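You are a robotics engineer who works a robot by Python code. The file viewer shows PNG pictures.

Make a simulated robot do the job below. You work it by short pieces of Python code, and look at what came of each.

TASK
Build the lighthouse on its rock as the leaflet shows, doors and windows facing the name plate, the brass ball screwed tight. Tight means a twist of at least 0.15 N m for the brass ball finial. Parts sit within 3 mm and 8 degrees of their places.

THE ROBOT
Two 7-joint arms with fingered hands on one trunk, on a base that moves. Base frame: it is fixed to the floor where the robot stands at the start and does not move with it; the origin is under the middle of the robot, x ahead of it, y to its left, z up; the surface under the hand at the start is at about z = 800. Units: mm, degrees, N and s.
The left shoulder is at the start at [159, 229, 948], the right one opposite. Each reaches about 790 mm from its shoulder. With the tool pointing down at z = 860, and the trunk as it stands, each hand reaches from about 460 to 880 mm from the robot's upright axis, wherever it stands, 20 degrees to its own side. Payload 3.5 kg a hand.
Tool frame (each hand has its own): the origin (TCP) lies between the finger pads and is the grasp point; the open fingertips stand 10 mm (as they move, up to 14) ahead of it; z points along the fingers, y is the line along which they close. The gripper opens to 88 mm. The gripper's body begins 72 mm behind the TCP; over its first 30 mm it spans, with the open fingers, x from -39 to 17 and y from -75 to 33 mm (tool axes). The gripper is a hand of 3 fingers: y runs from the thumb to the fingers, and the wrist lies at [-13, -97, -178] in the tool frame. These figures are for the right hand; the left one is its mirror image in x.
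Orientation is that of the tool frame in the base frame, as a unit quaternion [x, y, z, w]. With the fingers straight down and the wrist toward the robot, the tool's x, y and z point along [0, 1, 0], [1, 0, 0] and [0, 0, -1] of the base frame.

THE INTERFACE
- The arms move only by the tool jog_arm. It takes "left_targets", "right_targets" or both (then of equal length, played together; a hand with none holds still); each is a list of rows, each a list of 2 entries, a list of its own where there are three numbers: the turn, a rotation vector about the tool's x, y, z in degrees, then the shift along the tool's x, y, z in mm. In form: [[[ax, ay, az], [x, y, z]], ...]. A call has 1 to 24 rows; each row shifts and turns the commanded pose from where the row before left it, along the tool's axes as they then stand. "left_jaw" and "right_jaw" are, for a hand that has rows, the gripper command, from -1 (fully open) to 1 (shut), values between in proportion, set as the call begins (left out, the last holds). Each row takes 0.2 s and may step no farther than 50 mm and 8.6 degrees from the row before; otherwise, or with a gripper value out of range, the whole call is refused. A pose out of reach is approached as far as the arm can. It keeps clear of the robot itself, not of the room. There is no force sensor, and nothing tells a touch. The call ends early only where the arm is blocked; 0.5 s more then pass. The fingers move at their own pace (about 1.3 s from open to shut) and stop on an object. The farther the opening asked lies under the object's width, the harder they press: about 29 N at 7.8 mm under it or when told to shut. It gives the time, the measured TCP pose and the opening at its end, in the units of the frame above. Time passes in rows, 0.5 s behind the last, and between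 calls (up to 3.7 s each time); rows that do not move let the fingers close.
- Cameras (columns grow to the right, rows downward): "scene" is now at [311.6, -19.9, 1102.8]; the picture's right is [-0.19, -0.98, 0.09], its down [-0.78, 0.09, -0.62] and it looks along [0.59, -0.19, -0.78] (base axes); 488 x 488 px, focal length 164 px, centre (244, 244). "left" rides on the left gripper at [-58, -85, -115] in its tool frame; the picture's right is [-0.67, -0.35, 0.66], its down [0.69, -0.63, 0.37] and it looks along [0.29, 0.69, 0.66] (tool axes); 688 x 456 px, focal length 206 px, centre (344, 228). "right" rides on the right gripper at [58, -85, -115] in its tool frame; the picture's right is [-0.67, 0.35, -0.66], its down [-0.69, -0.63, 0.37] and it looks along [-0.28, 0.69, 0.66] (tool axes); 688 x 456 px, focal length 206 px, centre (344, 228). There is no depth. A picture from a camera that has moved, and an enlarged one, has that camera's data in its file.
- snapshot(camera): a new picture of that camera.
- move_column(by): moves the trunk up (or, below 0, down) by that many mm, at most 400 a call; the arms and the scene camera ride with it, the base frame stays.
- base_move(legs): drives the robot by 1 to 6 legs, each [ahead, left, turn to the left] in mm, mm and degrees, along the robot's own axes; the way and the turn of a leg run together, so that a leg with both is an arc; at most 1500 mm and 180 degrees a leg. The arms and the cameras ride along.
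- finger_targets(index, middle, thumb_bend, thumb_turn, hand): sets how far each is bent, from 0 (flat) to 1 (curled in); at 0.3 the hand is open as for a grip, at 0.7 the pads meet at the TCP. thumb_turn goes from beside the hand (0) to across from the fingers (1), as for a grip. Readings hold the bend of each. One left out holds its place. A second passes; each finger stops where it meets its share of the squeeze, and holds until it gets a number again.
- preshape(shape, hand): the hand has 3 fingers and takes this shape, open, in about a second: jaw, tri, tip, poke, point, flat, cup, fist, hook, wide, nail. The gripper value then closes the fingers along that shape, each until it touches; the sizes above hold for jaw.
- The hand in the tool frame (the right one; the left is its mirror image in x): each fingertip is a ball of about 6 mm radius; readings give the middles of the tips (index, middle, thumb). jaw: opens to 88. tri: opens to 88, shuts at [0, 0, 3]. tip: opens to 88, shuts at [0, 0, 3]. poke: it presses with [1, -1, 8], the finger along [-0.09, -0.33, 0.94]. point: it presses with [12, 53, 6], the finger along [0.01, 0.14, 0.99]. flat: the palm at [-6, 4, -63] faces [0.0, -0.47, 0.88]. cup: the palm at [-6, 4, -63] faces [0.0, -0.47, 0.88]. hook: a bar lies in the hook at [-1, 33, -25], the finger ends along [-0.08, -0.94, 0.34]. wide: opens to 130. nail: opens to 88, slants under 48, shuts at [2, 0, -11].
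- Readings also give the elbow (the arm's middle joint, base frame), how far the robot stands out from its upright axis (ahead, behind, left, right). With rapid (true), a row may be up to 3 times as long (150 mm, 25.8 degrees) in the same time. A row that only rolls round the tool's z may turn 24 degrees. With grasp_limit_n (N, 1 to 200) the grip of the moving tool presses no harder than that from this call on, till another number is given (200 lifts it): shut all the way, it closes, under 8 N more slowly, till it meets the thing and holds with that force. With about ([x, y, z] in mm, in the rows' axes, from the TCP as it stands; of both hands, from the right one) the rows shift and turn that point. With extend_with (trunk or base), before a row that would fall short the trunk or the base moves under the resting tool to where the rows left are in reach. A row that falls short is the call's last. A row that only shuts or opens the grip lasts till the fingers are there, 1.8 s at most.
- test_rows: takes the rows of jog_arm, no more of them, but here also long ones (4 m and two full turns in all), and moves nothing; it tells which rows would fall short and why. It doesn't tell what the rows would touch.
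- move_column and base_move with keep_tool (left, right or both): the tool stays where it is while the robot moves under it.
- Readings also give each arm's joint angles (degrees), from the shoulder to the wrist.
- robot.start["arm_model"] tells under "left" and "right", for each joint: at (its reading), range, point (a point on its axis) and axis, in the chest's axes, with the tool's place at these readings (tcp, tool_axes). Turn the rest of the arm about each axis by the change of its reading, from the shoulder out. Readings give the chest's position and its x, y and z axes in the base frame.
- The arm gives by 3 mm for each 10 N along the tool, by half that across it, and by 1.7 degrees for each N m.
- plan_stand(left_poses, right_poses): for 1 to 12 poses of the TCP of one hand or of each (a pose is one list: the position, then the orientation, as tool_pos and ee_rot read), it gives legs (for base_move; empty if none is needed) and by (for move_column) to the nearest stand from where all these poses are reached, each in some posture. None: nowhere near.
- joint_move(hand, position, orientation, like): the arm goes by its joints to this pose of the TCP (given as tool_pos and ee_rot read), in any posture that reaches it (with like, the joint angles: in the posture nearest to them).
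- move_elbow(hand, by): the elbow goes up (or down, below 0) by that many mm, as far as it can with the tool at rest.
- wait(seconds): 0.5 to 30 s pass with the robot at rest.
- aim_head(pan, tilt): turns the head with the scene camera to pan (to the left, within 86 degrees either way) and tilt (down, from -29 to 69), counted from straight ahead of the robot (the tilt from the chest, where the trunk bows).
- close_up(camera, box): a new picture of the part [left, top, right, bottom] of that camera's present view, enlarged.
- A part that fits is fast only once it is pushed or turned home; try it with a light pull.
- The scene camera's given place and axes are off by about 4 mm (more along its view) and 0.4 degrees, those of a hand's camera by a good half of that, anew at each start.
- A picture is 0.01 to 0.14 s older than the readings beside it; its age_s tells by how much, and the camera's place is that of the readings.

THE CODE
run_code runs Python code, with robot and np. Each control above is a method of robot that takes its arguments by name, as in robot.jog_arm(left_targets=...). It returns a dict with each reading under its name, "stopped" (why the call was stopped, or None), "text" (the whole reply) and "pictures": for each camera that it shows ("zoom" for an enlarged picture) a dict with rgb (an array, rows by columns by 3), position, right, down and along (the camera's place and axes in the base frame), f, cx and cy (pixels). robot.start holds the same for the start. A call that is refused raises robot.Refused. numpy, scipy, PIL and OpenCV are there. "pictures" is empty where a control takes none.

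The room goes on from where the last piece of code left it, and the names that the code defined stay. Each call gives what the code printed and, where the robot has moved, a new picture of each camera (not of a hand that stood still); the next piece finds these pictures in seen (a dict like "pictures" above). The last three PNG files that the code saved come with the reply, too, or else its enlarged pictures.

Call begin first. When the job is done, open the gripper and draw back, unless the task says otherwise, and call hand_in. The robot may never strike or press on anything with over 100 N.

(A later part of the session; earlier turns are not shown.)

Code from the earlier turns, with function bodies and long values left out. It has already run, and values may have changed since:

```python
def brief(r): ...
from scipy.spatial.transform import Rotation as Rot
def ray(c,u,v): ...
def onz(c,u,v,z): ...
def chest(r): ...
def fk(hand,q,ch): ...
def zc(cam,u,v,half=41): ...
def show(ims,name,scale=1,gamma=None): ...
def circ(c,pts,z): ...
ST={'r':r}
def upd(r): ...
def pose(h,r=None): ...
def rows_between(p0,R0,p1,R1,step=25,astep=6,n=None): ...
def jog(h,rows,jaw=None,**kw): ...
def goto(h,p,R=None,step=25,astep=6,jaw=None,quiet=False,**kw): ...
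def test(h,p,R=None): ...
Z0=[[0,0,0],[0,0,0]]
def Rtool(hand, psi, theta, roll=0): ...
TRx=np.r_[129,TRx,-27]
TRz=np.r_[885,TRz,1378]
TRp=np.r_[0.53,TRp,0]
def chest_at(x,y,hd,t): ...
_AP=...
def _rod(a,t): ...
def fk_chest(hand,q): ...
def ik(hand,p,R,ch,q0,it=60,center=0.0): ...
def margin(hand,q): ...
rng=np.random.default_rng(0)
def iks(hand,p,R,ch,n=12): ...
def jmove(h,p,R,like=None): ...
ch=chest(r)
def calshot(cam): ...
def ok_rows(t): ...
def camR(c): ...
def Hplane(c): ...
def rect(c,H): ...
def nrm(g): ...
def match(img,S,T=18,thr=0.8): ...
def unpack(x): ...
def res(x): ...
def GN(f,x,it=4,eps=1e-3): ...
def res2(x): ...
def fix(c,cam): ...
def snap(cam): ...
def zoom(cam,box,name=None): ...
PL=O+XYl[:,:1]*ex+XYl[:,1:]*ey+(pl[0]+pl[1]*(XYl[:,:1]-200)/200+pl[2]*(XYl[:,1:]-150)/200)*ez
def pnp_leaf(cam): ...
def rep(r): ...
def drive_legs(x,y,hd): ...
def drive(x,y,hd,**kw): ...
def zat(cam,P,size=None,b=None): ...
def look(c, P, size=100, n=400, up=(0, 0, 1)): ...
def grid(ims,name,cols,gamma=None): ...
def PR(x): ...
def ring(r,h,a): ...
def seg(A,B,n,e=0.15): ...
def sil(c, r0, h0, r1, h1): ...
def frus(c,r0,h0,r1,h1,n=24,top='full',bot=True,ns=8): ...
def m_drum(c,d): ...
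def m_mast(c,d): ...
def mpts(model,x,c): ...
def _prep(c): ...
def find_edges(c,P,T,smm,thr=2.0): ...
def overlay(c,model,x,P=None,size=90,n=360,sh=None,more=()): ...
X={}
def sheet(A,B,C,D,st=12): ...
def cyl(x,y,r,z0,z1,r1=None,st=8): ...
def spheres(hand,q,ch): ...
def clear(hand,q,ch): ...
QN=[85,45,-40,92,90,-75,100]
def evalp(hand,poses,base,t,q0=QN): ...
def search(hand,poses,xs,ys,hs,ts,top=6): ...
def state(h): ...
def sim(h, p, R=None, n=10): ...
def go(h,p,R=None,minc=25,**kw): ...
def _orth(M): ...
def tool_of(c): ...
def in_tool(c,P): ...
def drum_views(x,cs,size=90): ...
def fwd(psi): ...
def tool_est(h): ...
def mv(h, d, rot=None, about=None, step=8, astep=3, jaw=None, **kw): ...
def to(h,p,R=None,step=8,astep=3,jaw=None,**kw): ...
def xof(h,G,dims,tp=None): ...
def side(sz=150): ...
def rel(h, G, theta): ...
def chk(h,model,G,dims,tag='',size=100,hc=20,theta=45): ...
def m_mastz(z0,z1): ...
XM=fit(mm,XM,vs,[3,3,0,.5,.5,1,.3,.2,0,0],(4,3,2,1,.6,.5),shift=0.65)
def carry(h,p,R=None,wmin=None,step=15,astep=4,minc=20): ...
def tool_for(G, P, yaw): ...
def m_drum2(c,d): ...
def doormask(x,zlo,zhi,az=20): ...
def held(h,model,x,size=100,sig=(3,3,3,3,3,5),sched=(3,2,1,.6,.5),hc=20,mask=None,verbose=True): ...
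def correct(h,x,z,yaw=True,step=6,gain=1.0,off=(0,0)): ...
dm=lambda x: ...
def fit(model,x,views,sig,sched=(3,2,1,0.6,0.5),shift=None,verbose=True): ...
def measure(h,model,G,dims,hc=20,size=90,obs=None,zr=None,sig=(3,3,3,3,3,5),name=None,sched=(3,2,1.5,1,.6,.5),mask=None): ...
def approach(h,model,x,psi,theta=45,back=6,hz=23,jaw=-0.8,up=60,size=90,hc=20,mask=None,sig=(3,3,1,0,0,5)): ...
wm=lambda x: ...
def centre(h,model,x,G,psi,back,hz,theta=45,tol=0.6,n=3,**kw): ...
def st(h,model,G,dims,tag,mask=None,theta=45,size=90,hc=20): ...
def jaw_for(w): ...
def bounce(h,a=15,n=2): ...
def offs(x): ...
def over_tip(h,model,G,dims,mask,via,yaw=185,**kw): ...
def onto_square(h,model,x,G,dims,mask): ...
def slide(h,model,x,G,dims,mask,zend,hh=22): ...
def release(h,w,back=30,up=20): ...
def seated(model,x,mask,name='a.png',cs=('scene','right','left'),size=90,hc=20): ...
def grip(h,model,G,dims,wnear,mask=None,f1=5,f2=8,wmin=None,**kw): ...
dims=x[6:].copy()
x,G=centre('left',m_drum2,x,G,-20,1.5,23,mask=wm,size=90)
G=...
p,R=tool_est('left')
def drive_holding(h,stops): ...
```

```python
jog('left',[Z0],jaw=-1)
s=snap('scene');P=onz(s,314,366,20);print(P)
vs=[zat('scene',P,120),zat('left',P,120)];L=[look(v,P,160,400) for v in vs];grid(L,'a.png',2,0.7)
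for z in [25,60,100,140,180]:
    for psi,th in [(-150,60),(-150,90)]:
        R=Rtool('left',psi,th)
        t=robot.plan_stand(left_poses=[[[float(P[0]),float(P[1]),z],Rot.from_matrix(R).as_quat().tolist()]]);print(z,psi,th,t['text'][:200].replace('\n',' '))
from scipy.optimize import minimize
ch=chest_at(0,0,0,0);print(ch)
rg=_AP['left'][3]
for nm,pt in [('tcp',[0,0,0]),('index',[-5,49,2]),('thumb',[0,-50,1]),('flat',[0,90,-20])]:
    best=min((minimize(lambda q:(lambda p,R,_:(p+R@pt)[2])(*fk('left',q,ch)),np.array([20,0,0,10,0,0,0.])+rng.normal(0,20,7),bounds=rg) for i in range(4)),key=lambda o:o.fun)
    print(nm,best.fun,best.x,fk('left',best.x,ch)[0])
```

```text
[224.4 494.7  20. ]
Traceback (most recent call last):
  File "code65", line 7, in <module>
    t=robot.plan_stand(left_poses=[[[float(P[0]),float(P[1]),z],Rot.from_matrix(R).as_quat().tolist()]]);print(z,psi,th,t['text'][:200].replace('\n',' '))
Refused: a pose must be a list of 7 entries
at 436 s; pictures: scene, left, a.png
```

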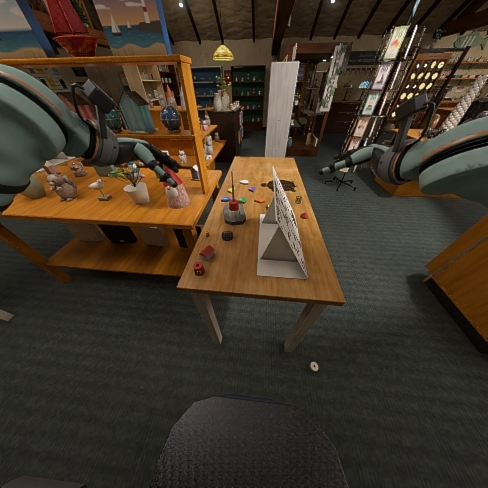

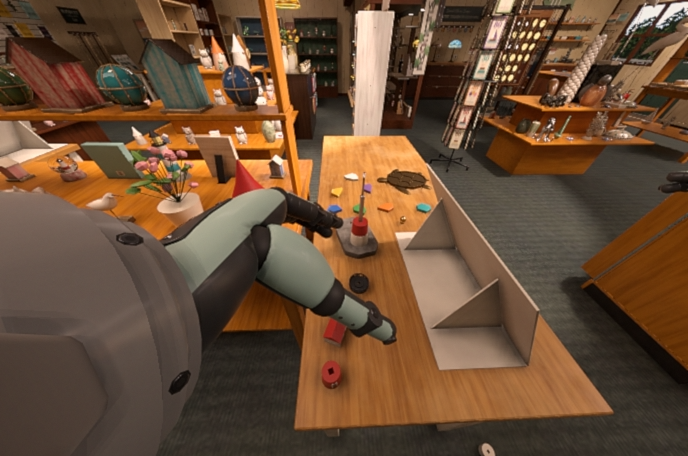

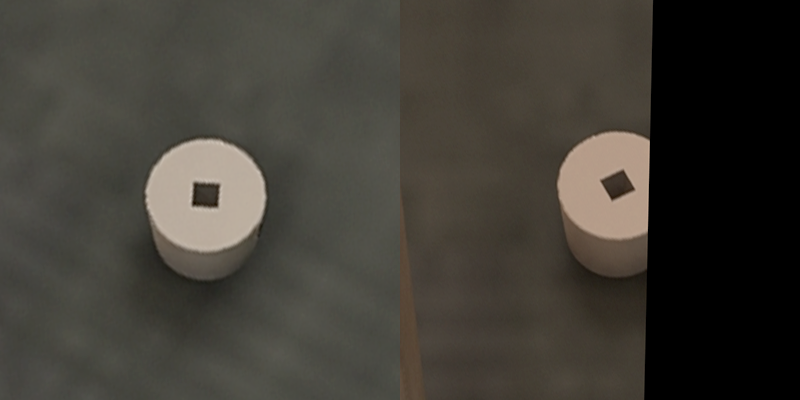

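```python
def pl7(p,R): return [float(v) for v in p]+Rot.from_matrix(R).as_quat().tolist()
for z in [30,60,100,140,180]:
    for psi,th,ro in [(-150,60,0),(-150,90,0),(-150,60,-60)]:
        R=Rtool('left',psi,th,ro)
        t=robot.plan_stand(left_poses=[pl7([P[0],P[1],z],R)]);print(z,psi,th,ro,t['text'][:160].replace('\n',' '))
from scipy.optimize import minimize
ch=chest_at(0,0,0,0);print(ch)
rg=_AP['left'][3]
for nm,pt in [('tcp',[0,0,0]),('index',[-5,49,2]),('thumb',[0,-50,1]),('flat',[0,90,-20])]:
    best=min((minimize(lambda q:(lambda p,R,_:(p+R@pt)[2])(*fk('left',q,ch)),np.array([20,0,0,10,0,0,0.])+rng.normal(0,20,7),bounds=rg) for i in range(4)),key=lambda o:o.fun)
    print(nm,best.fun,best.x,fk('left',best.x,ch)[0])
```

```text
30 -150 60 0 legs: None by: None
30 -150 90 0 legs: None by: None
30 -150 60 -60 legs: None by: None
60 -150 60 0 legs: None by: None
60 -150 90 0 legs: None by: None
60 -150 60 -60 legs: None by: None
100 -150 60 0 legs: None by: None
100 -150 90 0 legs: None by: None
100 -150 60 -60 legs: None by: None
140 -150 60 0 legs: None by: None
140 -150 90 0 legs: [[150.0, -675.0, 0.0]] by: -200.0
140 -150 60 -60 legs: [[150.0, -675.0, 0.0]] by: -200.0
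180 -150 60 0 legs: [[75.0, -600.0, 0.0]] by: -200.0
180 -150 90 0 legs: [[150.0, -675.0, 0.0]] by: -200.0
180 -150 60 -60 legs: [[150.0, -675.0, 0.0]] by: -200.0
(array([129.,   0., 885.]), array([[ 0.9,  0. ,  0.5],
       [ 0. ,  1. ,  0. ],
       [-0.5,  0. ,  0.9]]))
tcp 71.51099979426999 [ 31.3  -3.1  90.1  11.2 -17.7   4.  -13.7] [169.8 239.7  71.5]
index 42.17598989129052 [ 31.3   7.9 -90.1  11.2 -36.7  -8.9  18.4] [191.1 269.7  74.9]
thumb 89.08928069062128 [ 31.3  -3.1  90.2  11.2   5.2  19.6 -17.8] [177.8 287.6  77.4]
flat 29.47531059760282 [ 31.3   7.9 -90.3  11.2   3.2 -21.9  17.6] [166.4 313.   85.2]
at 442 s; pictures: scene
```

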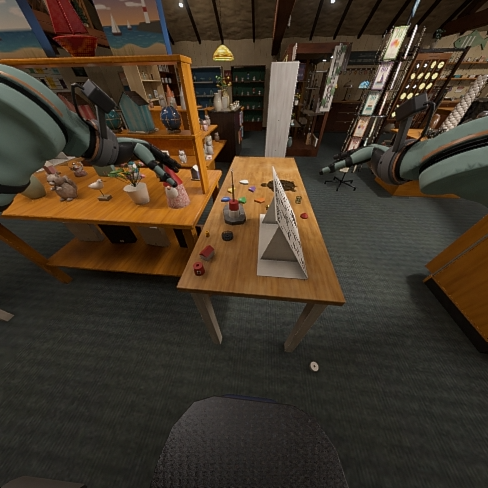

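```python
vs=[zat('scene',[560,300,850],300),zat('left',[600,290,810],100),zat('scene',[360,-470,810],450)]
grid([look(vs[0],[560,300,850],300,450),look(vs[1],[600,290,810],100,450),look(vs[2],[360,-470,810],450,450)],'a.png',3,0.8)
drive(690,920,-97);drive(-300,920,-97)
upd(robot.aim_head(pan=20,tilt=60))
r=upd(robot.move_column(by=-ST['r']['trunk travel left (down, up)'][0]*-1));print(r['text'])
```

```text
base [694.0, 916.9, -97.0] [635.0, 260.0, 562.0, 538.0]
base [-287.3, 906.3, -96.3] [634.0, 265.0, 563.0, 537.0]
time: 459.6
left_tool_pos: [-141.7, 363.1, 986.0]
left_ee_rot: [0.92, 0.092, -0.379, 0.039]
left_gripper_width: 82.1
left_shape: jaw
left_bend: [0.31, 0.3, 0.34, 0.97]
left_fingertips: [[-4.8, 47.4, 3.1], [9.4, 49.9, 2.2], [-0.5, -49.8, 0.6]]
left_joint angles: [96.8, 104.9, -16.8, 126.6, 123.8, -83.5, 119.6]
left_elbow: [199.4, 592.9, 964.3]
right_tool_pos: [-493.5, 349.4, 997.0]
right_ee_rot: [0.794, -0.282, 0.507, 0.182]
right_gripper_width: 87.8
right_shape: jaw
right_bend: [0.3, 0.3, 0.3, 0.97]
right_fingertips: [[5.3, 48.8, 1.9], [-8.6, 49.2, 3.1], [-0.2, -49.4, 0.5]]
right_joint angles: [105.0, 89.1, -27.5, 133.5, 92.3, -88.9, 159.9]
right_elbow: [-803.5, 621.3, 935.8]
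trunk travel left (down, up): [0.0, 455.0]
robot x, y, heading: [-287.1, 906.3, -96.3]
stands out: [632.0, 265.0, 577.0, 554.0]
chest position: [-296.1, 780.6, 883.9]
chest axes: [[-0.0922, -0.8514, -0.5163], [0.9942, -0.1076, -0.0001], [-0.0554, -0.5133, 0.8564]]
head pan, tilt: [20.1, 60.0]
at 460 s; pictures: scene, right, left, a.png
```

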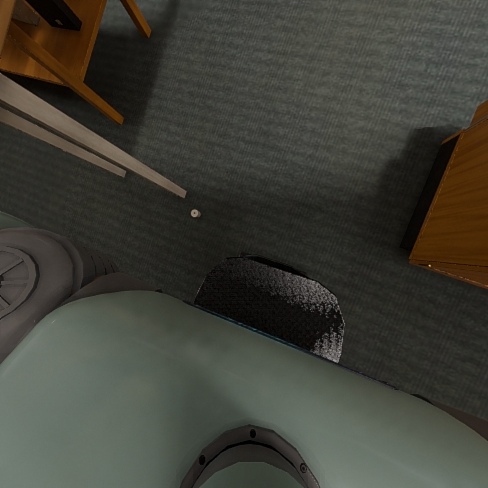

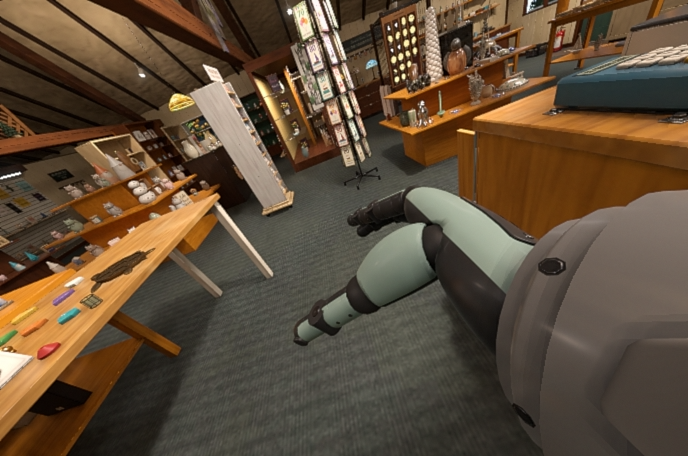

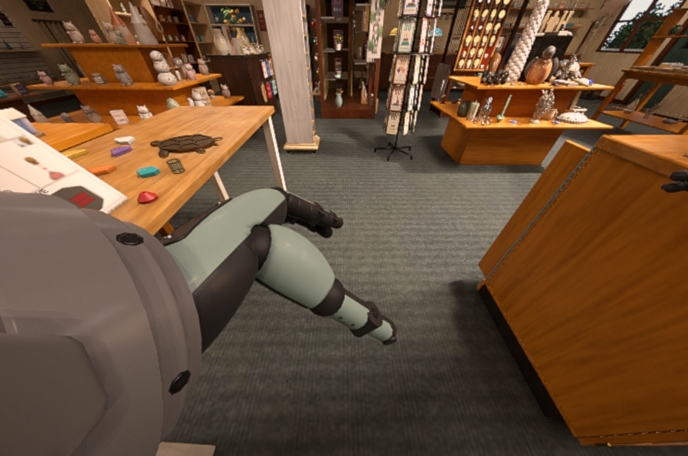

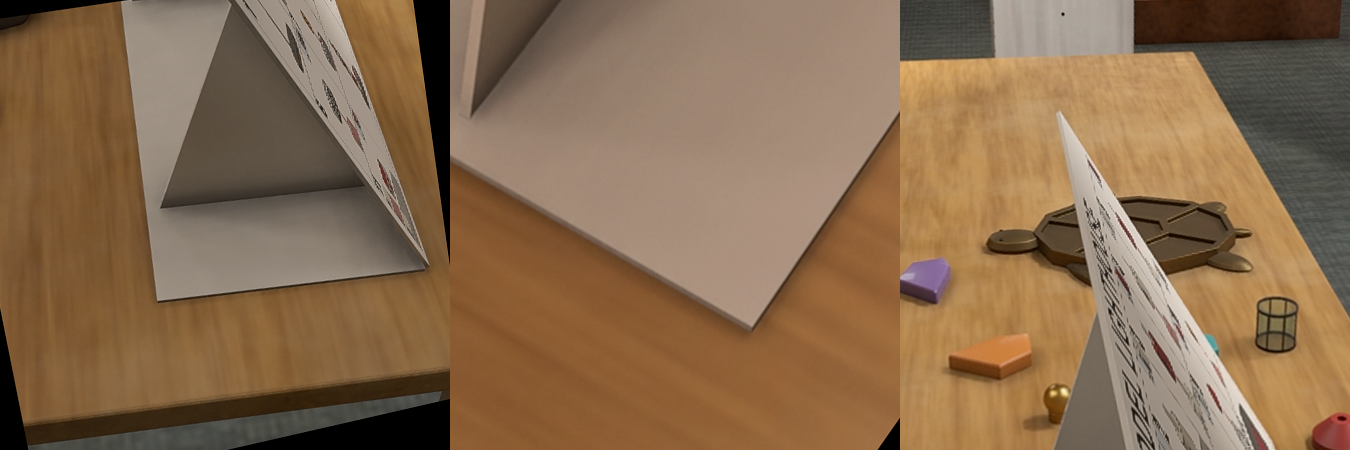

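```python
TRx[0],TRz[0],TRp[0]=126,883.9,0.5425
drive(-280,1050,-96.3)
def rf(P):
    X_,Y_,H=ST['r']['robot x, y, heading'];return Rot.from_euler('z',-H,degrees=True).apply(np.asarray(P,float)-[X_,Y_,0])
def wf(P):
    X_,Y_,H=ST['r']['robot x, y, heading'];return Rot.from_euler('z',H,degrees=True).apply(np.asarray(P,float))+[X_,Y_,0]
ch=chest(ST['r'])
q=np.array([35,18,-60,55,30,-40,30.]);p,R,pts=fk('left',q,ch);print(rf(p),rf(pts[3]),rf(pts[5]))
q,ok=ik('left',wf([330,400,330]),Rtool('left',-96.3-60,75),ch,QN,center=30);print(q,ok,margin('left',q),rf(fk('left',q,ch)[2][3]))
jmove('left',wf([330,400,330]),Rtool('left',-96.3-60,75),q)
upd(robot.aim_head(pan=20,tilt=69))
```

```text
base [-278.5, 1055.8, -96.2] [635.0, 257.0, 577.0, 554.0]
[280.7 115.7 139.4] [208.5 292.1 564.8] [304.1 142.  339.2]
[-14.   38.1  -4.5 104.3  -1.3 -24.8  83.3] True 39.73252173462252 [ -1.2 425.9 683.9]
left at [ 83.5 685.4 328.5] err [-0.   0.9 -1.5] rot err [ 0.1  0.2 -0.2] q [-14.6, 36.7, -3.0, 104.5, 1.9, -24.1, 78.3] elbow [141.4, 1016.0, 684.0]
at 470 s; pictures: scene, right, left
```

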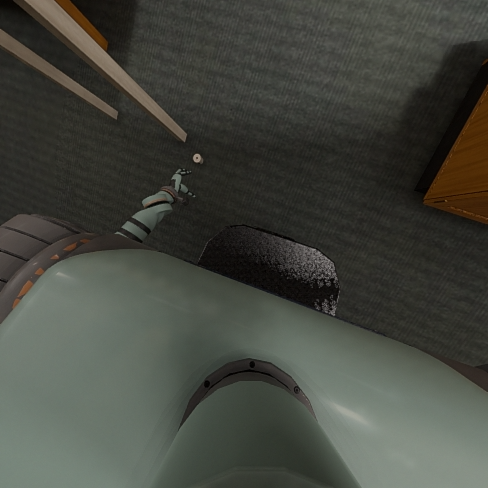

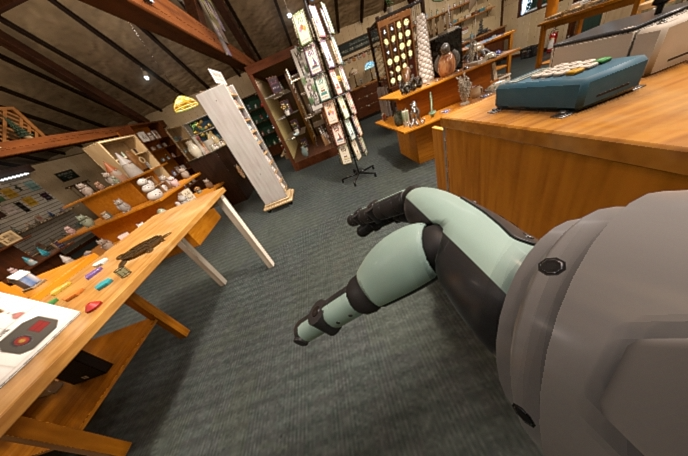

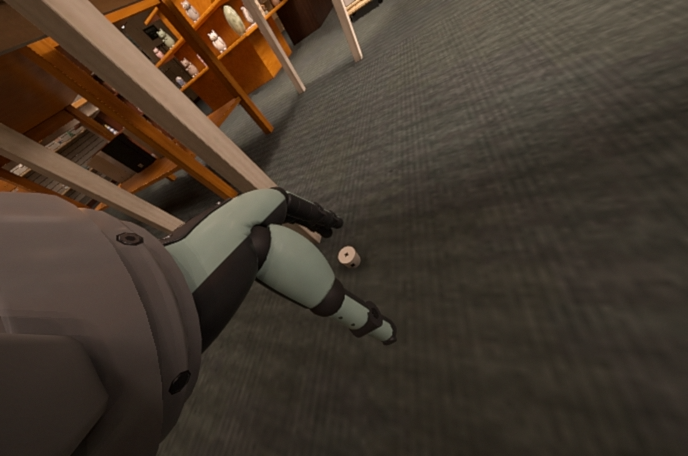

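```python
hd=ST['r']['robot x, y, heading'][2]
s1=snap('scene')
Rb=Rtool('left',hd-150,55);pb=wf([430,400,330]);print(test('left',pb,Rb)['text'][:200])
goto('left',pb,Rb);l1=snap('left')
show([l1],'a.png',scale=1.5,gamma=0.6)
z1=zoom('scene',[180,190,360,340]);show([z1],'b.png',scale=1.5,gamma=0.6)
```

```text
every row is in reach
left fingertips at the last pose, as now bent (base frame): [[27.0, 571.0, 330.0], [30.0, 559.0, 322.0], [119.0, 606.0, 329.0]]
left at [ 73.8 581.6 328.6] err [ 1.1 -3.4 -1.4] rot err [-0.1 -0.2  0.1] w 82.1 q [58.0, 57.7, -82.8, 34.4, -42.6, 86.2, 55.9] elbow [126.3, 685.1, 691.0]
at 478 s; pictures: scene, left, a.png, b.png
```

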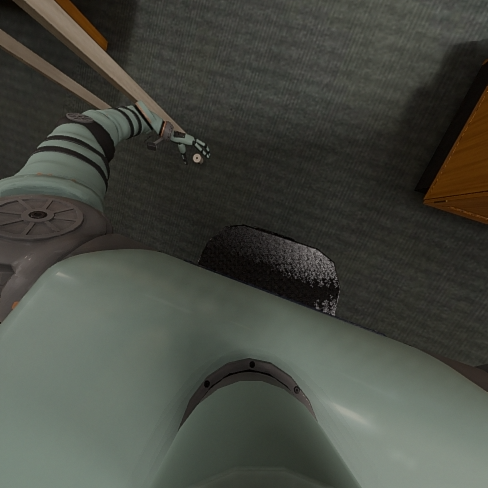

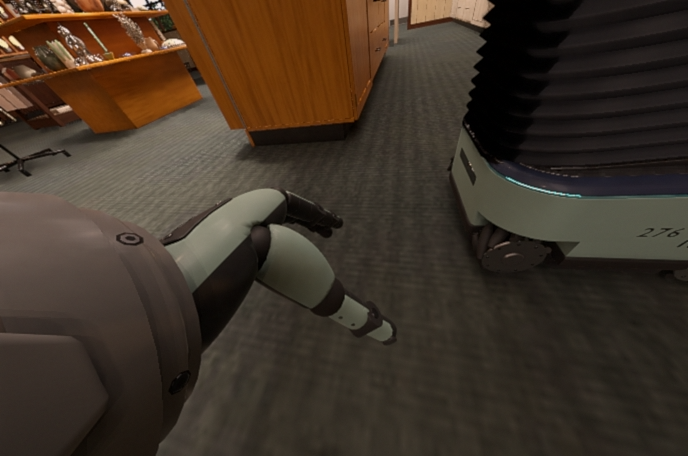

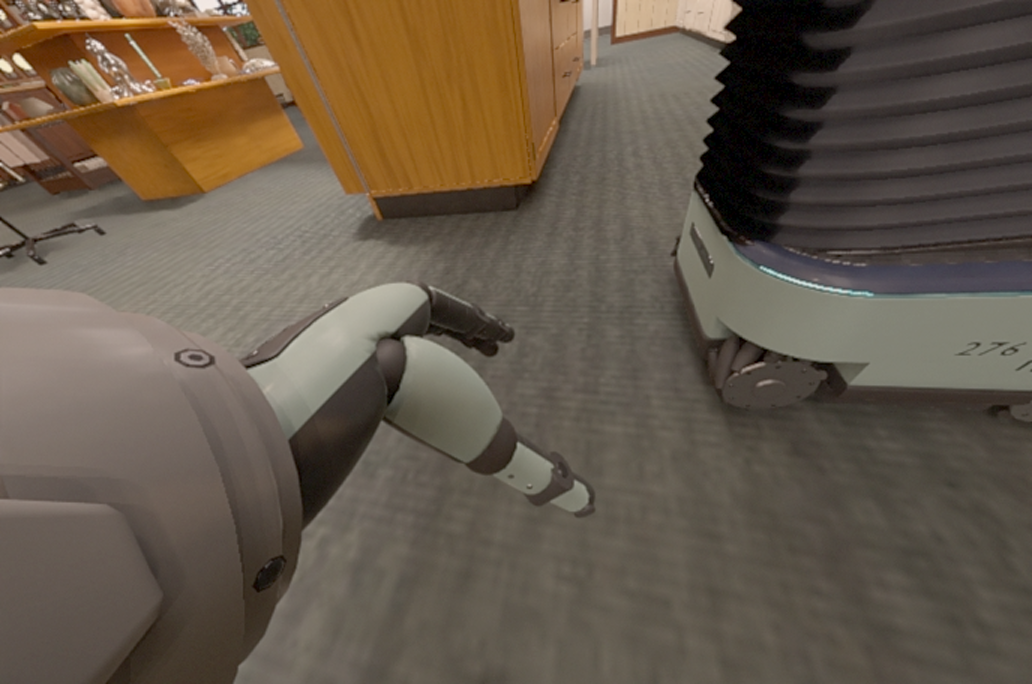

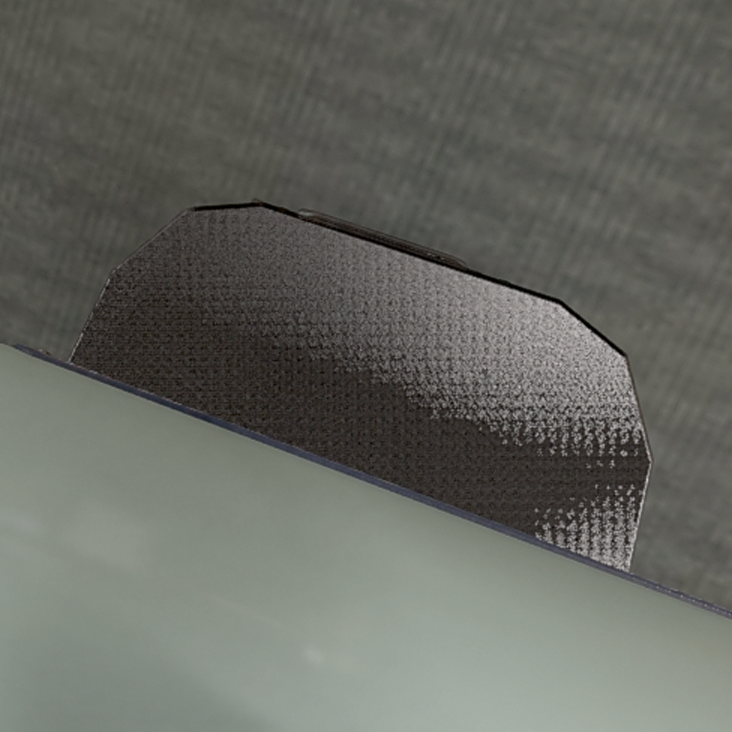

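```python
print('wheel',rf(onz(l1,510,272,0)),'rear wheel',rf(onz(l1,678,281,0)))
ch=chest(ST['r'])
def lowest(pt,xy,h='left'):
    def f(q):
        p,R,pts=fk(h,q,ch);P=rf(p+R@pt);return P[2]+0.02*((P[:2]-xy)**2).sum()+0.002*((q[4:]-0)**2).sum()
    best=min((minimize(f,np.array([35,10,-60,15,0,0,0.])+rng.normal(0,10,7),bounds=_AP[h][3]) for i in range(3)),key=lambda o:o.fun);return best.x
for xy in [(170,330),(260,290),(330,200),(330,0)]:
    q=lowest(np.array([0,0,0.]),np.array(xy));p,R,pts=fk('left',q,ch)
    p0,R0=pose('left');rows=rows_between(p0,R0,p+[0,0,120],R,n=10)+rows_between(p+[0,0,120],R,p-[0,0,20],R,n=14)
    t=robot.test_rows(left_targets=rows);print(xy,q.astype(int),rf(p),t['text'][:420],'\n')
```

```text
wheel [136.2 184.    0. ] rear wheel [-147.8  186.2    0. ]
(170, 330) [ 31  14 -82  11  -3   2  -4] [170.  327.3  72.1] left hand would fall short: row 23, 24 (row 23: the arm is stretched; short by 9.0 mm and 0.0 degrees; no clear posture reaches the last pose from here; with extend_with the robot looks for a place from which the rows are in reach)
left fingertips at the last pose, as now bent (base frame): [[-7.0, 869.0, 23.0], [-12.0, 855.0, 22.0], [69.0, 844.0, 81.0]] 

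(260, 290) [ 37  12 -82  11  -3   2  -4] [257.3 288.5  73.5] left hand would fall short: row 23, 24 (row 23: the arm is stretched; short by 9.0 mm and 0.0 degrees; no clear posture reaches the last pose from here; with extend_with the robot looks for a place from which the rows are in reach)
left fingertips at the last pose, as now bent (base frame): [[-56.0, 784.0, 26.0], [-62.0, 771.0, 26.0], [22.0, 763.0, 81.0]] 

(330, 200) [ 43   7 -82  11  -3   2  -4] [325.2 201.3  83.2] left hand would fall short: row 23, 24 (row 23: the arm is stretched; short by 9.0 mm and 0.0 degrees; no clear posture reaches the last pose from here; with extend_with the robot looks for a place from which the rows are in reach)
left fingertips at the last pose, as now bent (base frame): [[-153.0, 726.0, 38.0], [-159.0, 713.0, 41.0], [-70.0, 705.0, 86.0]] 

(330, 0) [ 47  -6 -83  11  -3   2  -4] [325.    7.8 117.9] left hand would fall short: row 21, 22, 23, 24 (row 21: the arm would meet the robot's body; short by 8.0 mm and 0.0 degrees; no clear posture reaches the last pose from here; with extend_with the robot looks for a place from which the rows are in reach)
left fingertips at the last pose, as now bent (base frame): [[-349.0, 750.0, 83.0], [-355.0, 738.0, 86.0], [-259.0, 722.0, 110.0]]
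at 485 s; pictures: scene
```

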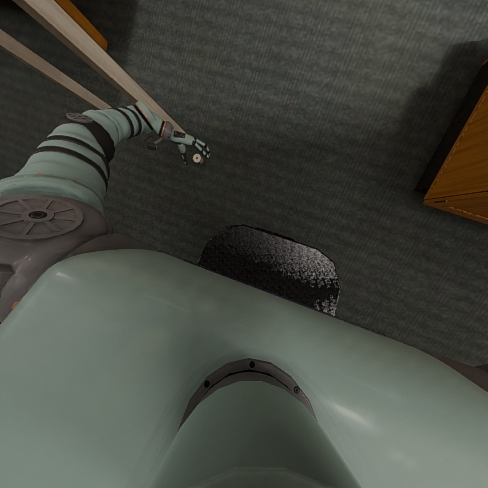

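```python
np.set_printoptions(precision=1)
Wr=np.array([12.7,-97,-178.])
for b,tb,tt in [(0,0,1),(0.08,0.2,0.8),(0.15,0.45,0.7),(0.22,0.6,0.5),(0.3,0.3,0.2),(0.3,0.7,1.0)]:
    r=upd(robot.finger_targets(index=b,middle=b,thumb_bend=tb,thumb_turn=tt,hand='left'));f=np.array(r['left_fingertips']);print(b,tb,tt,f.tolist(),np.linalg.norm(f-Wr,axis=1))
upd(robot.preshape(shape='jaw',hand='left'))
ch=chest(ST['r']);pu=wf([520,230,990]);Ru=Rtool('left',hd-70,45);q,ok=ik('left',pu,Ru,ch,QN,center=30);print(q,ok)
jmove('left',pu,Ru,q)
brief(upd(robot.move_column(by=240)))
upd(robot.aim_head(pan=0,tilt=35));
```

```text
0 0 1 [[-8.0, 56.6, -1.2], [8.9, 81.0, -10.0], [-2.0, -59.7, -2.6]] [235.1 244.8 179.9]
0.08 0.2 0.8 [[-7.5, 69.8, -9.9], [9.1, 79.9, -8.8], [-17.1, -57.7, -3.3]] [237.7 244.8 181.5]
0.15 0.45 0.7 [[-7.1, 66.5, -7.1], [9.1, 72.3, -3.3], [-28.2, -50.9, -2.5]] [237.3 243.3 186. ]
0.22 0.6 0.5 [[-6.1, 58.1, -2.0], [9.1, 61.1, 1.3], [-35.0, -37.3, -1.8]] [235.3 239.1 192.1]
0.3 0.3 0.2 [[-5.2, 47.3, 2.7], [9.0, 50.7, 3.3], [-44.3, -49.7, -7.7]] [231.9 233.9 185.7]
0.3 0.7 1.0 [[-5.0, 44.5, 4.3], [9.0, 50.7, 3.3], [-15.3, -21.2, 4.9]] [231.4 233.9 200. ]
[ 98.6 117.2 -24.  126.2 127.6 -72.5 109.8] True
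left at [-106.3  512.6  987.7] err [-0.3 -1.3 -2.3] rot err [0.2 0.  0.2] q [94.9, 119.3, -21.5, 126.4, 128.1, -69.9, 108.4] elbow [208.8, 805.0, 992.6]
{'time': 504.4, 'stopped': None, 'left_tool_pos': [-106.1, 511.9, 1223.6], 'left_ee_rot': [0.917, 0.111, -0.381, 0.042], 'left_gripper_width': 80.5, 'right_tool_pos': [-487.6, 492.1, 1232.2], 'right_ee_rot': [0.793, -0.283, 0.509, 0.178], 'right_gripper_width': 87.8, 'trunk travel left (down, up)': [-239.0, 215.0], 'robot x, y, heading': [-278.5, 1055.7, -96.2], 'chest position': [-278.4, 1042.8, 1160.7]}
at 506 s; pictures: scene, right, left
```

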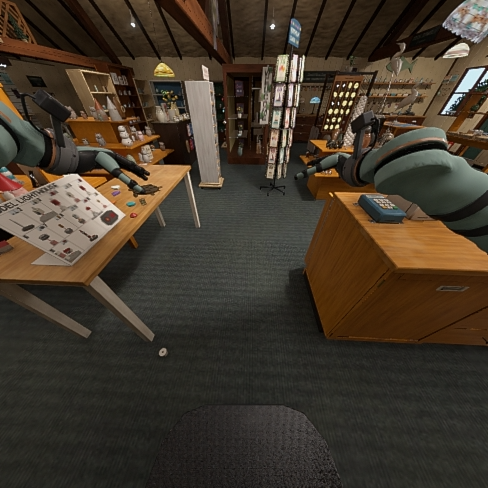

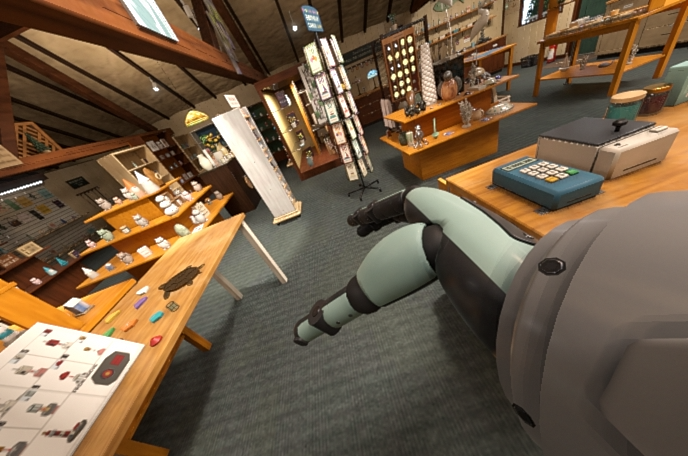

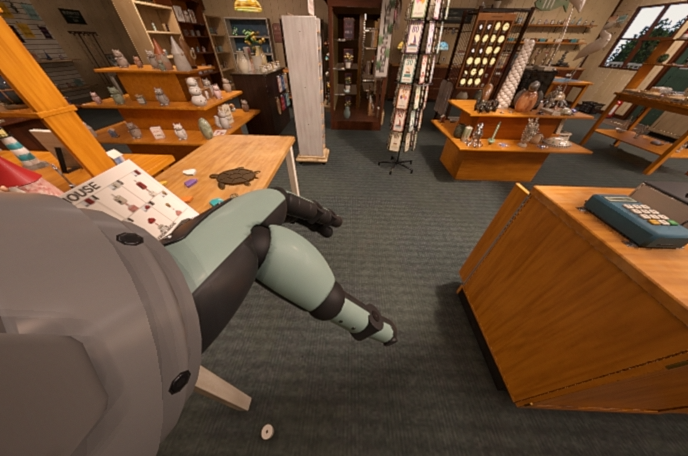

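```python
drive(-250,1000,-96);drive(-250,1000,-9);drive(-250,130,-9)
brief(upd(robot.move_column(by=140)))
drive(-30,130,-9)
upd(robot.aim_head(pan=0,tilt=35));upd(robot.wait(seconds=0.5))
z,dx=pnp_leaf('scene');print('scene camera vs leaflet',dx)
nrm_l=np.linalg.svd(PL-PL.mean(0))[2][2];nrm_l*=-np.sign(nrm_l[0]);print('normal',nrm_l*1000,PL.mean(0))
def on_leaf(c,u,v):
    o,d=ray(c,u,v);return o+d*((PL.mean(0)-o)@nrm_l)/(d@nrm_l)
show([z],'a.png',scale=1.5,gamma=0.8);ZL=z
print(pose('left')[0],pose('right')[0])
```

```text
base [-245.7, 1001.3, -96.3] [637.0, 259.0, 574.0, 531.0]
base [-246.9, 999.7, -9.8] [635.0, 264.0, 573.0, 531.0]
base [-251.2, 142.6, -9.6] [635.0, 264.0, 572.0, 533.0]
{'time': 522.3, 'stopped': None, 'left_tool_pos': [298.8, 284.2, 1364.3], 'left_ee_rot': [0.59, 0.71, -0.249, 0.292], 'left_gripper_width': 80.5, 'right_tool_pos': [295.2, -96.3, 1373.3], 'right_ee_rot': [0.771, 0.34, 0.492, -0.219], 'right_gripper_width': 87.8, 'trunk travel left (down, up)': [-377.0, 77.0], 'robot x, y, heading': [-251.2, 142.7, -9.6], 'chest position': [-274.8, 149.7, 1302.3]}
base [-35.0, 133.9, -9.1] [633.0, 250.0, 563.0, 513.0]
scene camera vs leaflet [ 0.2 -0.2 -0.2 -0.   0.  -0. ]
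normal [-855.6  132.5  500.4] [466.8 133.  936.8]
[ 520.1  276.7 1366.8] [ 519.2 -105.4 1375.1]
at 528 s; pictures: scene, right, left, a.png
```

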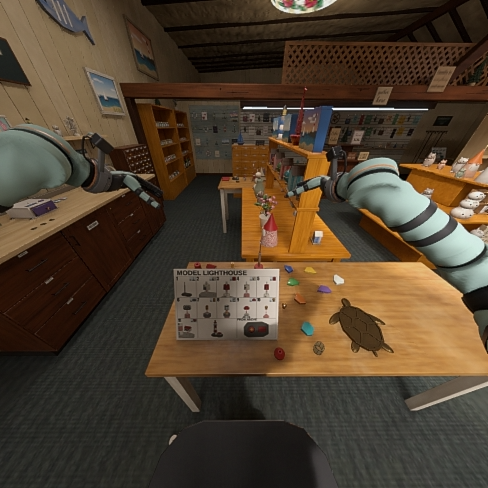

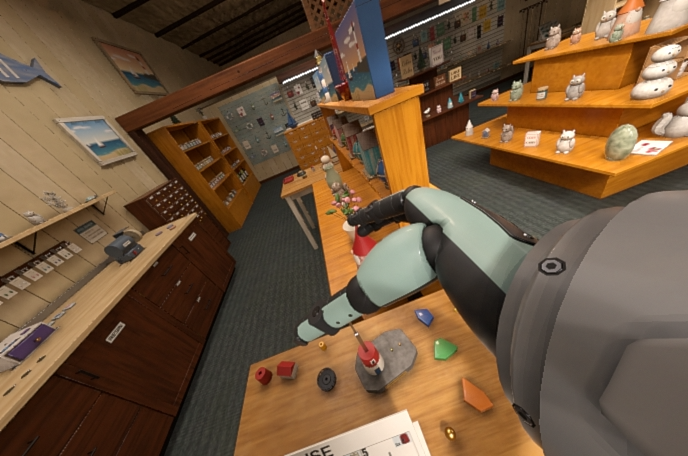

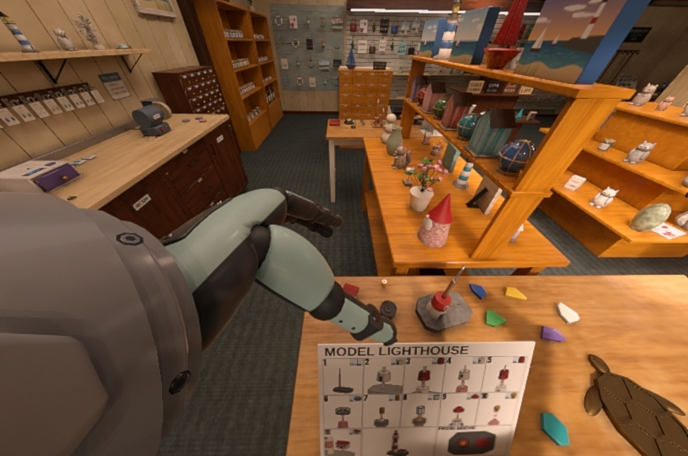

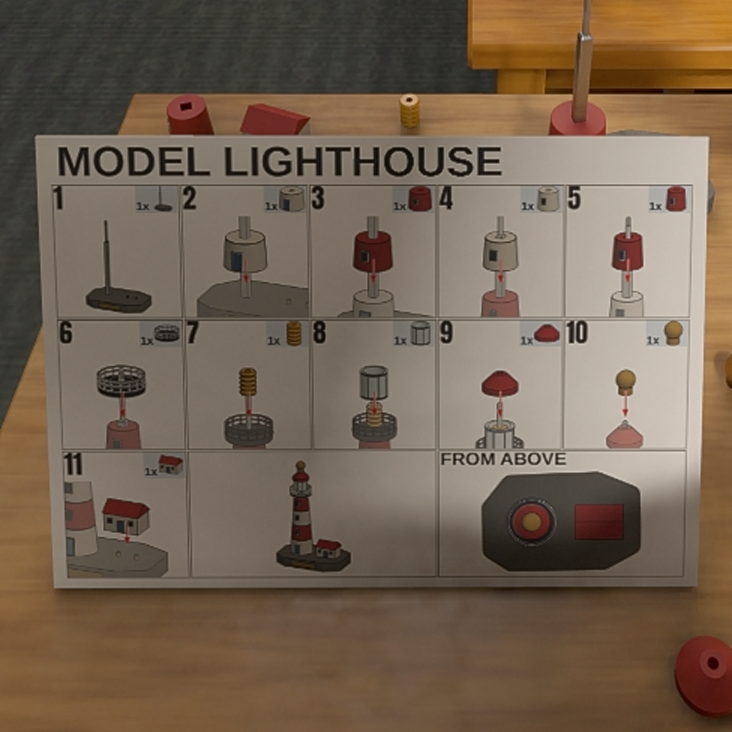

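```python
LCn=np.array([on_leaf(ZL,u/1.5,v/1.5) for u,v in [(36,136),(708,137),(696,586),(55,587)]]);print(LCn)
el=(LCn[0]-LCn[1]);el[2]=0;el/=np.linalg.norm(el);zl=np.cross(el,nrm_l);zl*=-np.sign(zl[2]);yl=-nrm_l;Rlf=np.c_[np.cross(yl,zl),yl,zl];print(Rlf)
mid=(LCn[0]+LCn[1])/2
ch=chest(ST['r'])
for h,sg in [('left',1),('right',-1)]:
    pg=mid+el*sg*120+zl*15
    print(h,pg,[(q.astype(int).tolist(),round(margin(h,q)),clear(h,q,ch)) for q in iks(h,pg,Rlf,ch,10)[:4]])
    print(sim(h,pg-zl*60,Rlf),test(h,pg-zl*60,Rlf)['text'][:200])
```

```text
[[ 570.7  318.6 1065.3]
 [ 506.5  -95.1 1065. ]
 [ 358.5  -71.5  805.7]
 [ 422.6  341.2  806. ]]
[[ 0.2  0.9 -0.5]
 [ 1.  -0.1  0.1]
 [ 0.  -0.5 -0.9]]
left [ 549.6  231.5 1052.2] [([69, 36, -54, 60, 101, -106, 67], 58, (40, 'leaflet')), ([77, -16, 72, 60, -18, -114, 15], 7, (40, 'leaflet')), ([90, 41, -99, 60, -96, 76, -166], 5, (40, 'leaflet'))]
((96, 'leaflet'), 42, [81, 34, -63, 46, 111, -104, 60]) every row is in reach
left fingertips at the last pose, as now bent (base frame): [[619.0, 215.0, 1078.0], [622.0, 229.0, 1077.0], [536.0, 233.0, 1129.0]]
right [ 512.8   -5.7 1052.2] [([78, 18, -59, 46, 100, -103, 72], 41, (40, 'leaflet')), ([93, 20, -99, 46, -96, 80, -161], 10, (40, 'leaflet')), ([71, -16, 38, 46, 106, 120, 144], 6, (40, 'leaflet'))]
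((96, 'leaflet'), 21, [88, 10, -58, 22, 104, -103, 60]) every row is in reach
right fingertips at the last pose, as now bent (base frame): [[584.0, -11.0, 1077.0], [583.0, -25.0, 1075.0], [499.0, -3.0, 1127.0]]
at 531 s; pictures: scene
```

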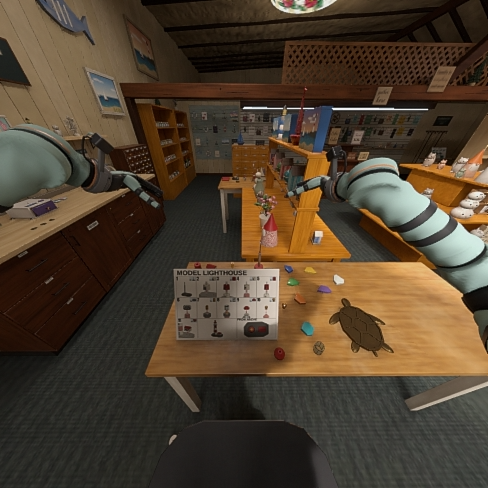

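```python
np.set_printoptions(precision=2)
pg=mid+el*120+zl*15+yl*1.2
go('left',pg-zl*80,Rlf,jaw=jaw_for(36),step=20)
to('left',pg-zl*35,Rlf);to('left',pg,Rlf)
print('before',pnp_leaf('scene')[1])
r=jog('left',[Z0],jaw=1,grasp_limit_n=10);r=jog('left',[Z0]*2);print(r['left_gripper_width'],r['left_fingertips'],r['left_tool_pos'])
print('pinched',pnp_leaf('scene')[1])
uu=np.array([0.988,-0.153,0])
r=mv('left',-uu*3+[0,0,2],step=1.5);print(r['left_gripper_width'],r['left_fingertips'],r['left_tool_pos'])
print('pulled',pnp_leaf('scene')[1])
r=mv('left',uu*3-[0,0,2],step=1.5);print('back',pnp_leaf('scene')[1])
v=zat('left',pg,80);show([look(v,pg,90,400)],'a.png',gamma=0.8)
```

```text
left at [ 589.9  223.8 1122.5] err [-0.26 -1.37  1.68] rot err [-0.13 -0.35  0.01] w 36.1 q [83.3, 33.9, -63.1, 44.5, 112.9, -105.8, 59.7] elbow [338.6, 378.2, 1310.5]
   clearance (118, 'leaflet')
left at [ 566.53  229.95 1081.56] err [-1.38  1.33 -0.3 ] [0.08 0.16 0.08] w 36.1 q [77.4, 38.1, -64.1, 56.1, 110.4, -102.4, 64.2] (73, 'leaflet')
left at [ 551.85  233.14 1050.23] err [ 1.25  1.83 -1.32] [0.07 0.27 0.07] w 36.1 q [73.5, 39.7, -64.8, 61.9, 107.5, -99.0, 66.1] (41, 'leaflet')
before [ 0.34 -0.15 -0.05 -0.01  0.04 -0.01]
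0.2 [[-3.8, 0.4, 2.6], [8.4, 2.3, 3.2], [0.0, -8.8, 3.1]] [552.1, 232.9, 1048.9]
pinched [ 2.07  2.93 -0.13 -0.01  0.03 -0.49]
0.2 [[-3.8, 0.4, 2.6], [8.4, 2.3, 3.2], [0.0, -8.8, 3.1]] [549.2, 231.8, 1050.9]
pulled [ 9.29  1.37  3.07  0.08  0.61 -0.45]
back [ 1.91  2.18 -0.1  -0.01  0.04 -0.46]
at 546 s; pictures: scene, left, a.png
```

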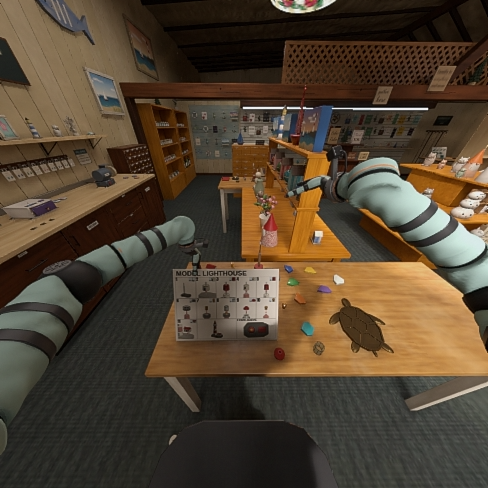

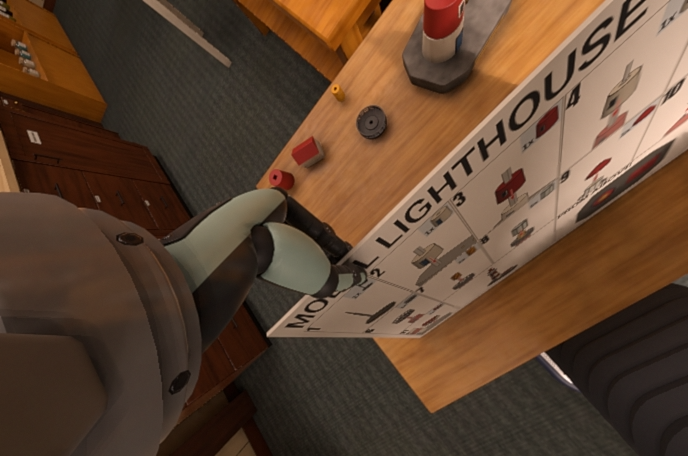

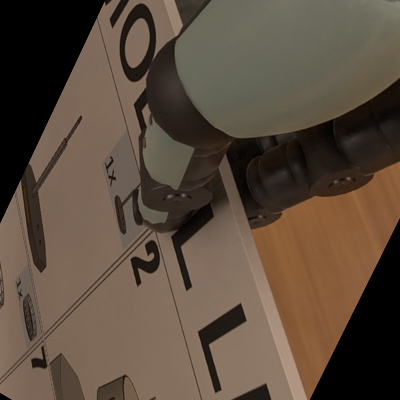

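```python
np.set_printoptions(precision=1)
jog('left',[Z0],jaw=jaw_for(36));to('left',pg-zl*70,Rlf,step=15)
up=np.array([0,0,1.]);FOOT0=(LCn[2]+LCn[3])/2;FOOT0[2]=800;FOOT0=FOOT0-uu*3
def Lpose(foot,hd,tilt):
    # leaflet frame: origin at the middle of its front foot edge, x to its back, y to its left
    return np.asarray(foot,float),Rot.from_euler('z',hd,degrees=True).as_matrix()@Rot.from_euler('y',-tilt,degrees=True).as_matrix()
HD0=np.degrees(np.arctan2(-el[0],el[1]));L0=Lpose(FOOT0,HD0,0);print(FOOT0,HD0)
HG={h:(L0[1].T@(mid+el*sg*125+zl*24+yl*1.5-L0[0]),L0[1].T@Rlf) for h,sg in [('left',1),('right',-1)]};print(HG['left'][0],HG['right'][0])
def hands_at(L): return {h:(L[0]+L[1]@HG[h][0],L[1]@HG[h][1]) for h in HG}
q=[73,40,-64,62,107,-99,66]
for t,fx,fz,ti in [(377,400,800,0),(377,400,800,20),(377,400,870,20),(377,400,700,20),(190,400,513,20),(190,400,400,20),(0,400,210,20),(0,380,60,20),(0,350,0,20),(0,350,0,0),(0,380,0,0),(0,380,0,35)]:
    ch=chest_at(0,0,0,t);p,R=hands_at(Lpose([fx,0,fz],0,ti))['left'];q,ok=ik('left',p,R,ch,q,center=10);print(t,fx,fz,ti,p,ok,q.astype(int),round(margin('left',q)),fk('left',q,ch)[2][3])
b=FOOT0-fwd(HD0)*400;drive(b[0],b[1],HD0);upd(robot.wait(seconds=0.5));print(pnp_leaf('scene')[1])
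```

```text
left at [ 582.9  225.1 1112.5] err [-2.3 -0.8  0.4] [ 0.4 -0.1  0.1] w 34.7 q [81.7, 35.0, -63.0, 48.1, 112.1, -105.9, 61.8] (108, 'leaflet')
[387.6 135.3 800. ] -8.824334532896646
[142.1 124.9 243.6] [ 142.1 -125.1  243.6]
377 400 800 0 [ 542.1  124.9 1043.6] True [  74   33  -65   64  105 -100   75] 57 [ 321.5  314.8 1260. ]
377 400 800 20 [ 450.2  124.9 1077.5] True [ 74  53 -72 114  86 -94 107] 30 [ 284.8  405.1 1297.1]
377 400 870 20 [ 450.2  124.9 1147.5] True [ 88  58 -77 114  98 -93 106] 29 [ 281.7  404.2 1364.1]
377 400 700 20 [450.2 124.9 977.5] True [ 61  47 -74 107  69 -87 104] 36 [ 275.7  396.8 1226.2]
190 400 513 20 [450.2 124.9 790.5] True [ 64  52 -69 120  70 -98 113] 24 [ 310.7  413.1 1014. ]
190 400 400 20 [450.2 124.9 677.5] True [ 46  41 -63 105  49 -88  99] 38 [263.5 392.2 921.9]
0 400 210 20 [450.2 124.9 487.5] True [  46   44  -48  130   52 -115  108] 14 [289.6 405.4 640.1]
0 380 60 20 [430.2 124.9 337.5] True [ 35  35 -51 105  21 -82  91] 38 [223.7 377.3 599.2]
0 350 0 20 [400.2 124.9 277.5] True [ 28  28 -49  94   8 -69  86] 49 [183.5 353.2 582.8]
0 350 0 0 [492.1 124.9 243.6] True [ 52  22 -48  59  45 -67  64] 45 [309.1 291.9 598.8]
0 380 0 0 [522.1 124.9 243.6] True [ 58  20 -48  50  48 -64  59] 43 [333.6 273.2 609.3]
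0 380 0 35 [356.7 124.9 281.1] True [ 13  25 -47  96 -27 -59  96] 48 [101.3 345.7 586.3]
base [-4.6, 195.4, -8.6] [662.0, 254.0, 383.0, 508.0]
[ 1.5  0.5 -0.   0.1 -0.  -0.6]
at 551 s; pictures: scene, right, left, 1052_zoom.png
```

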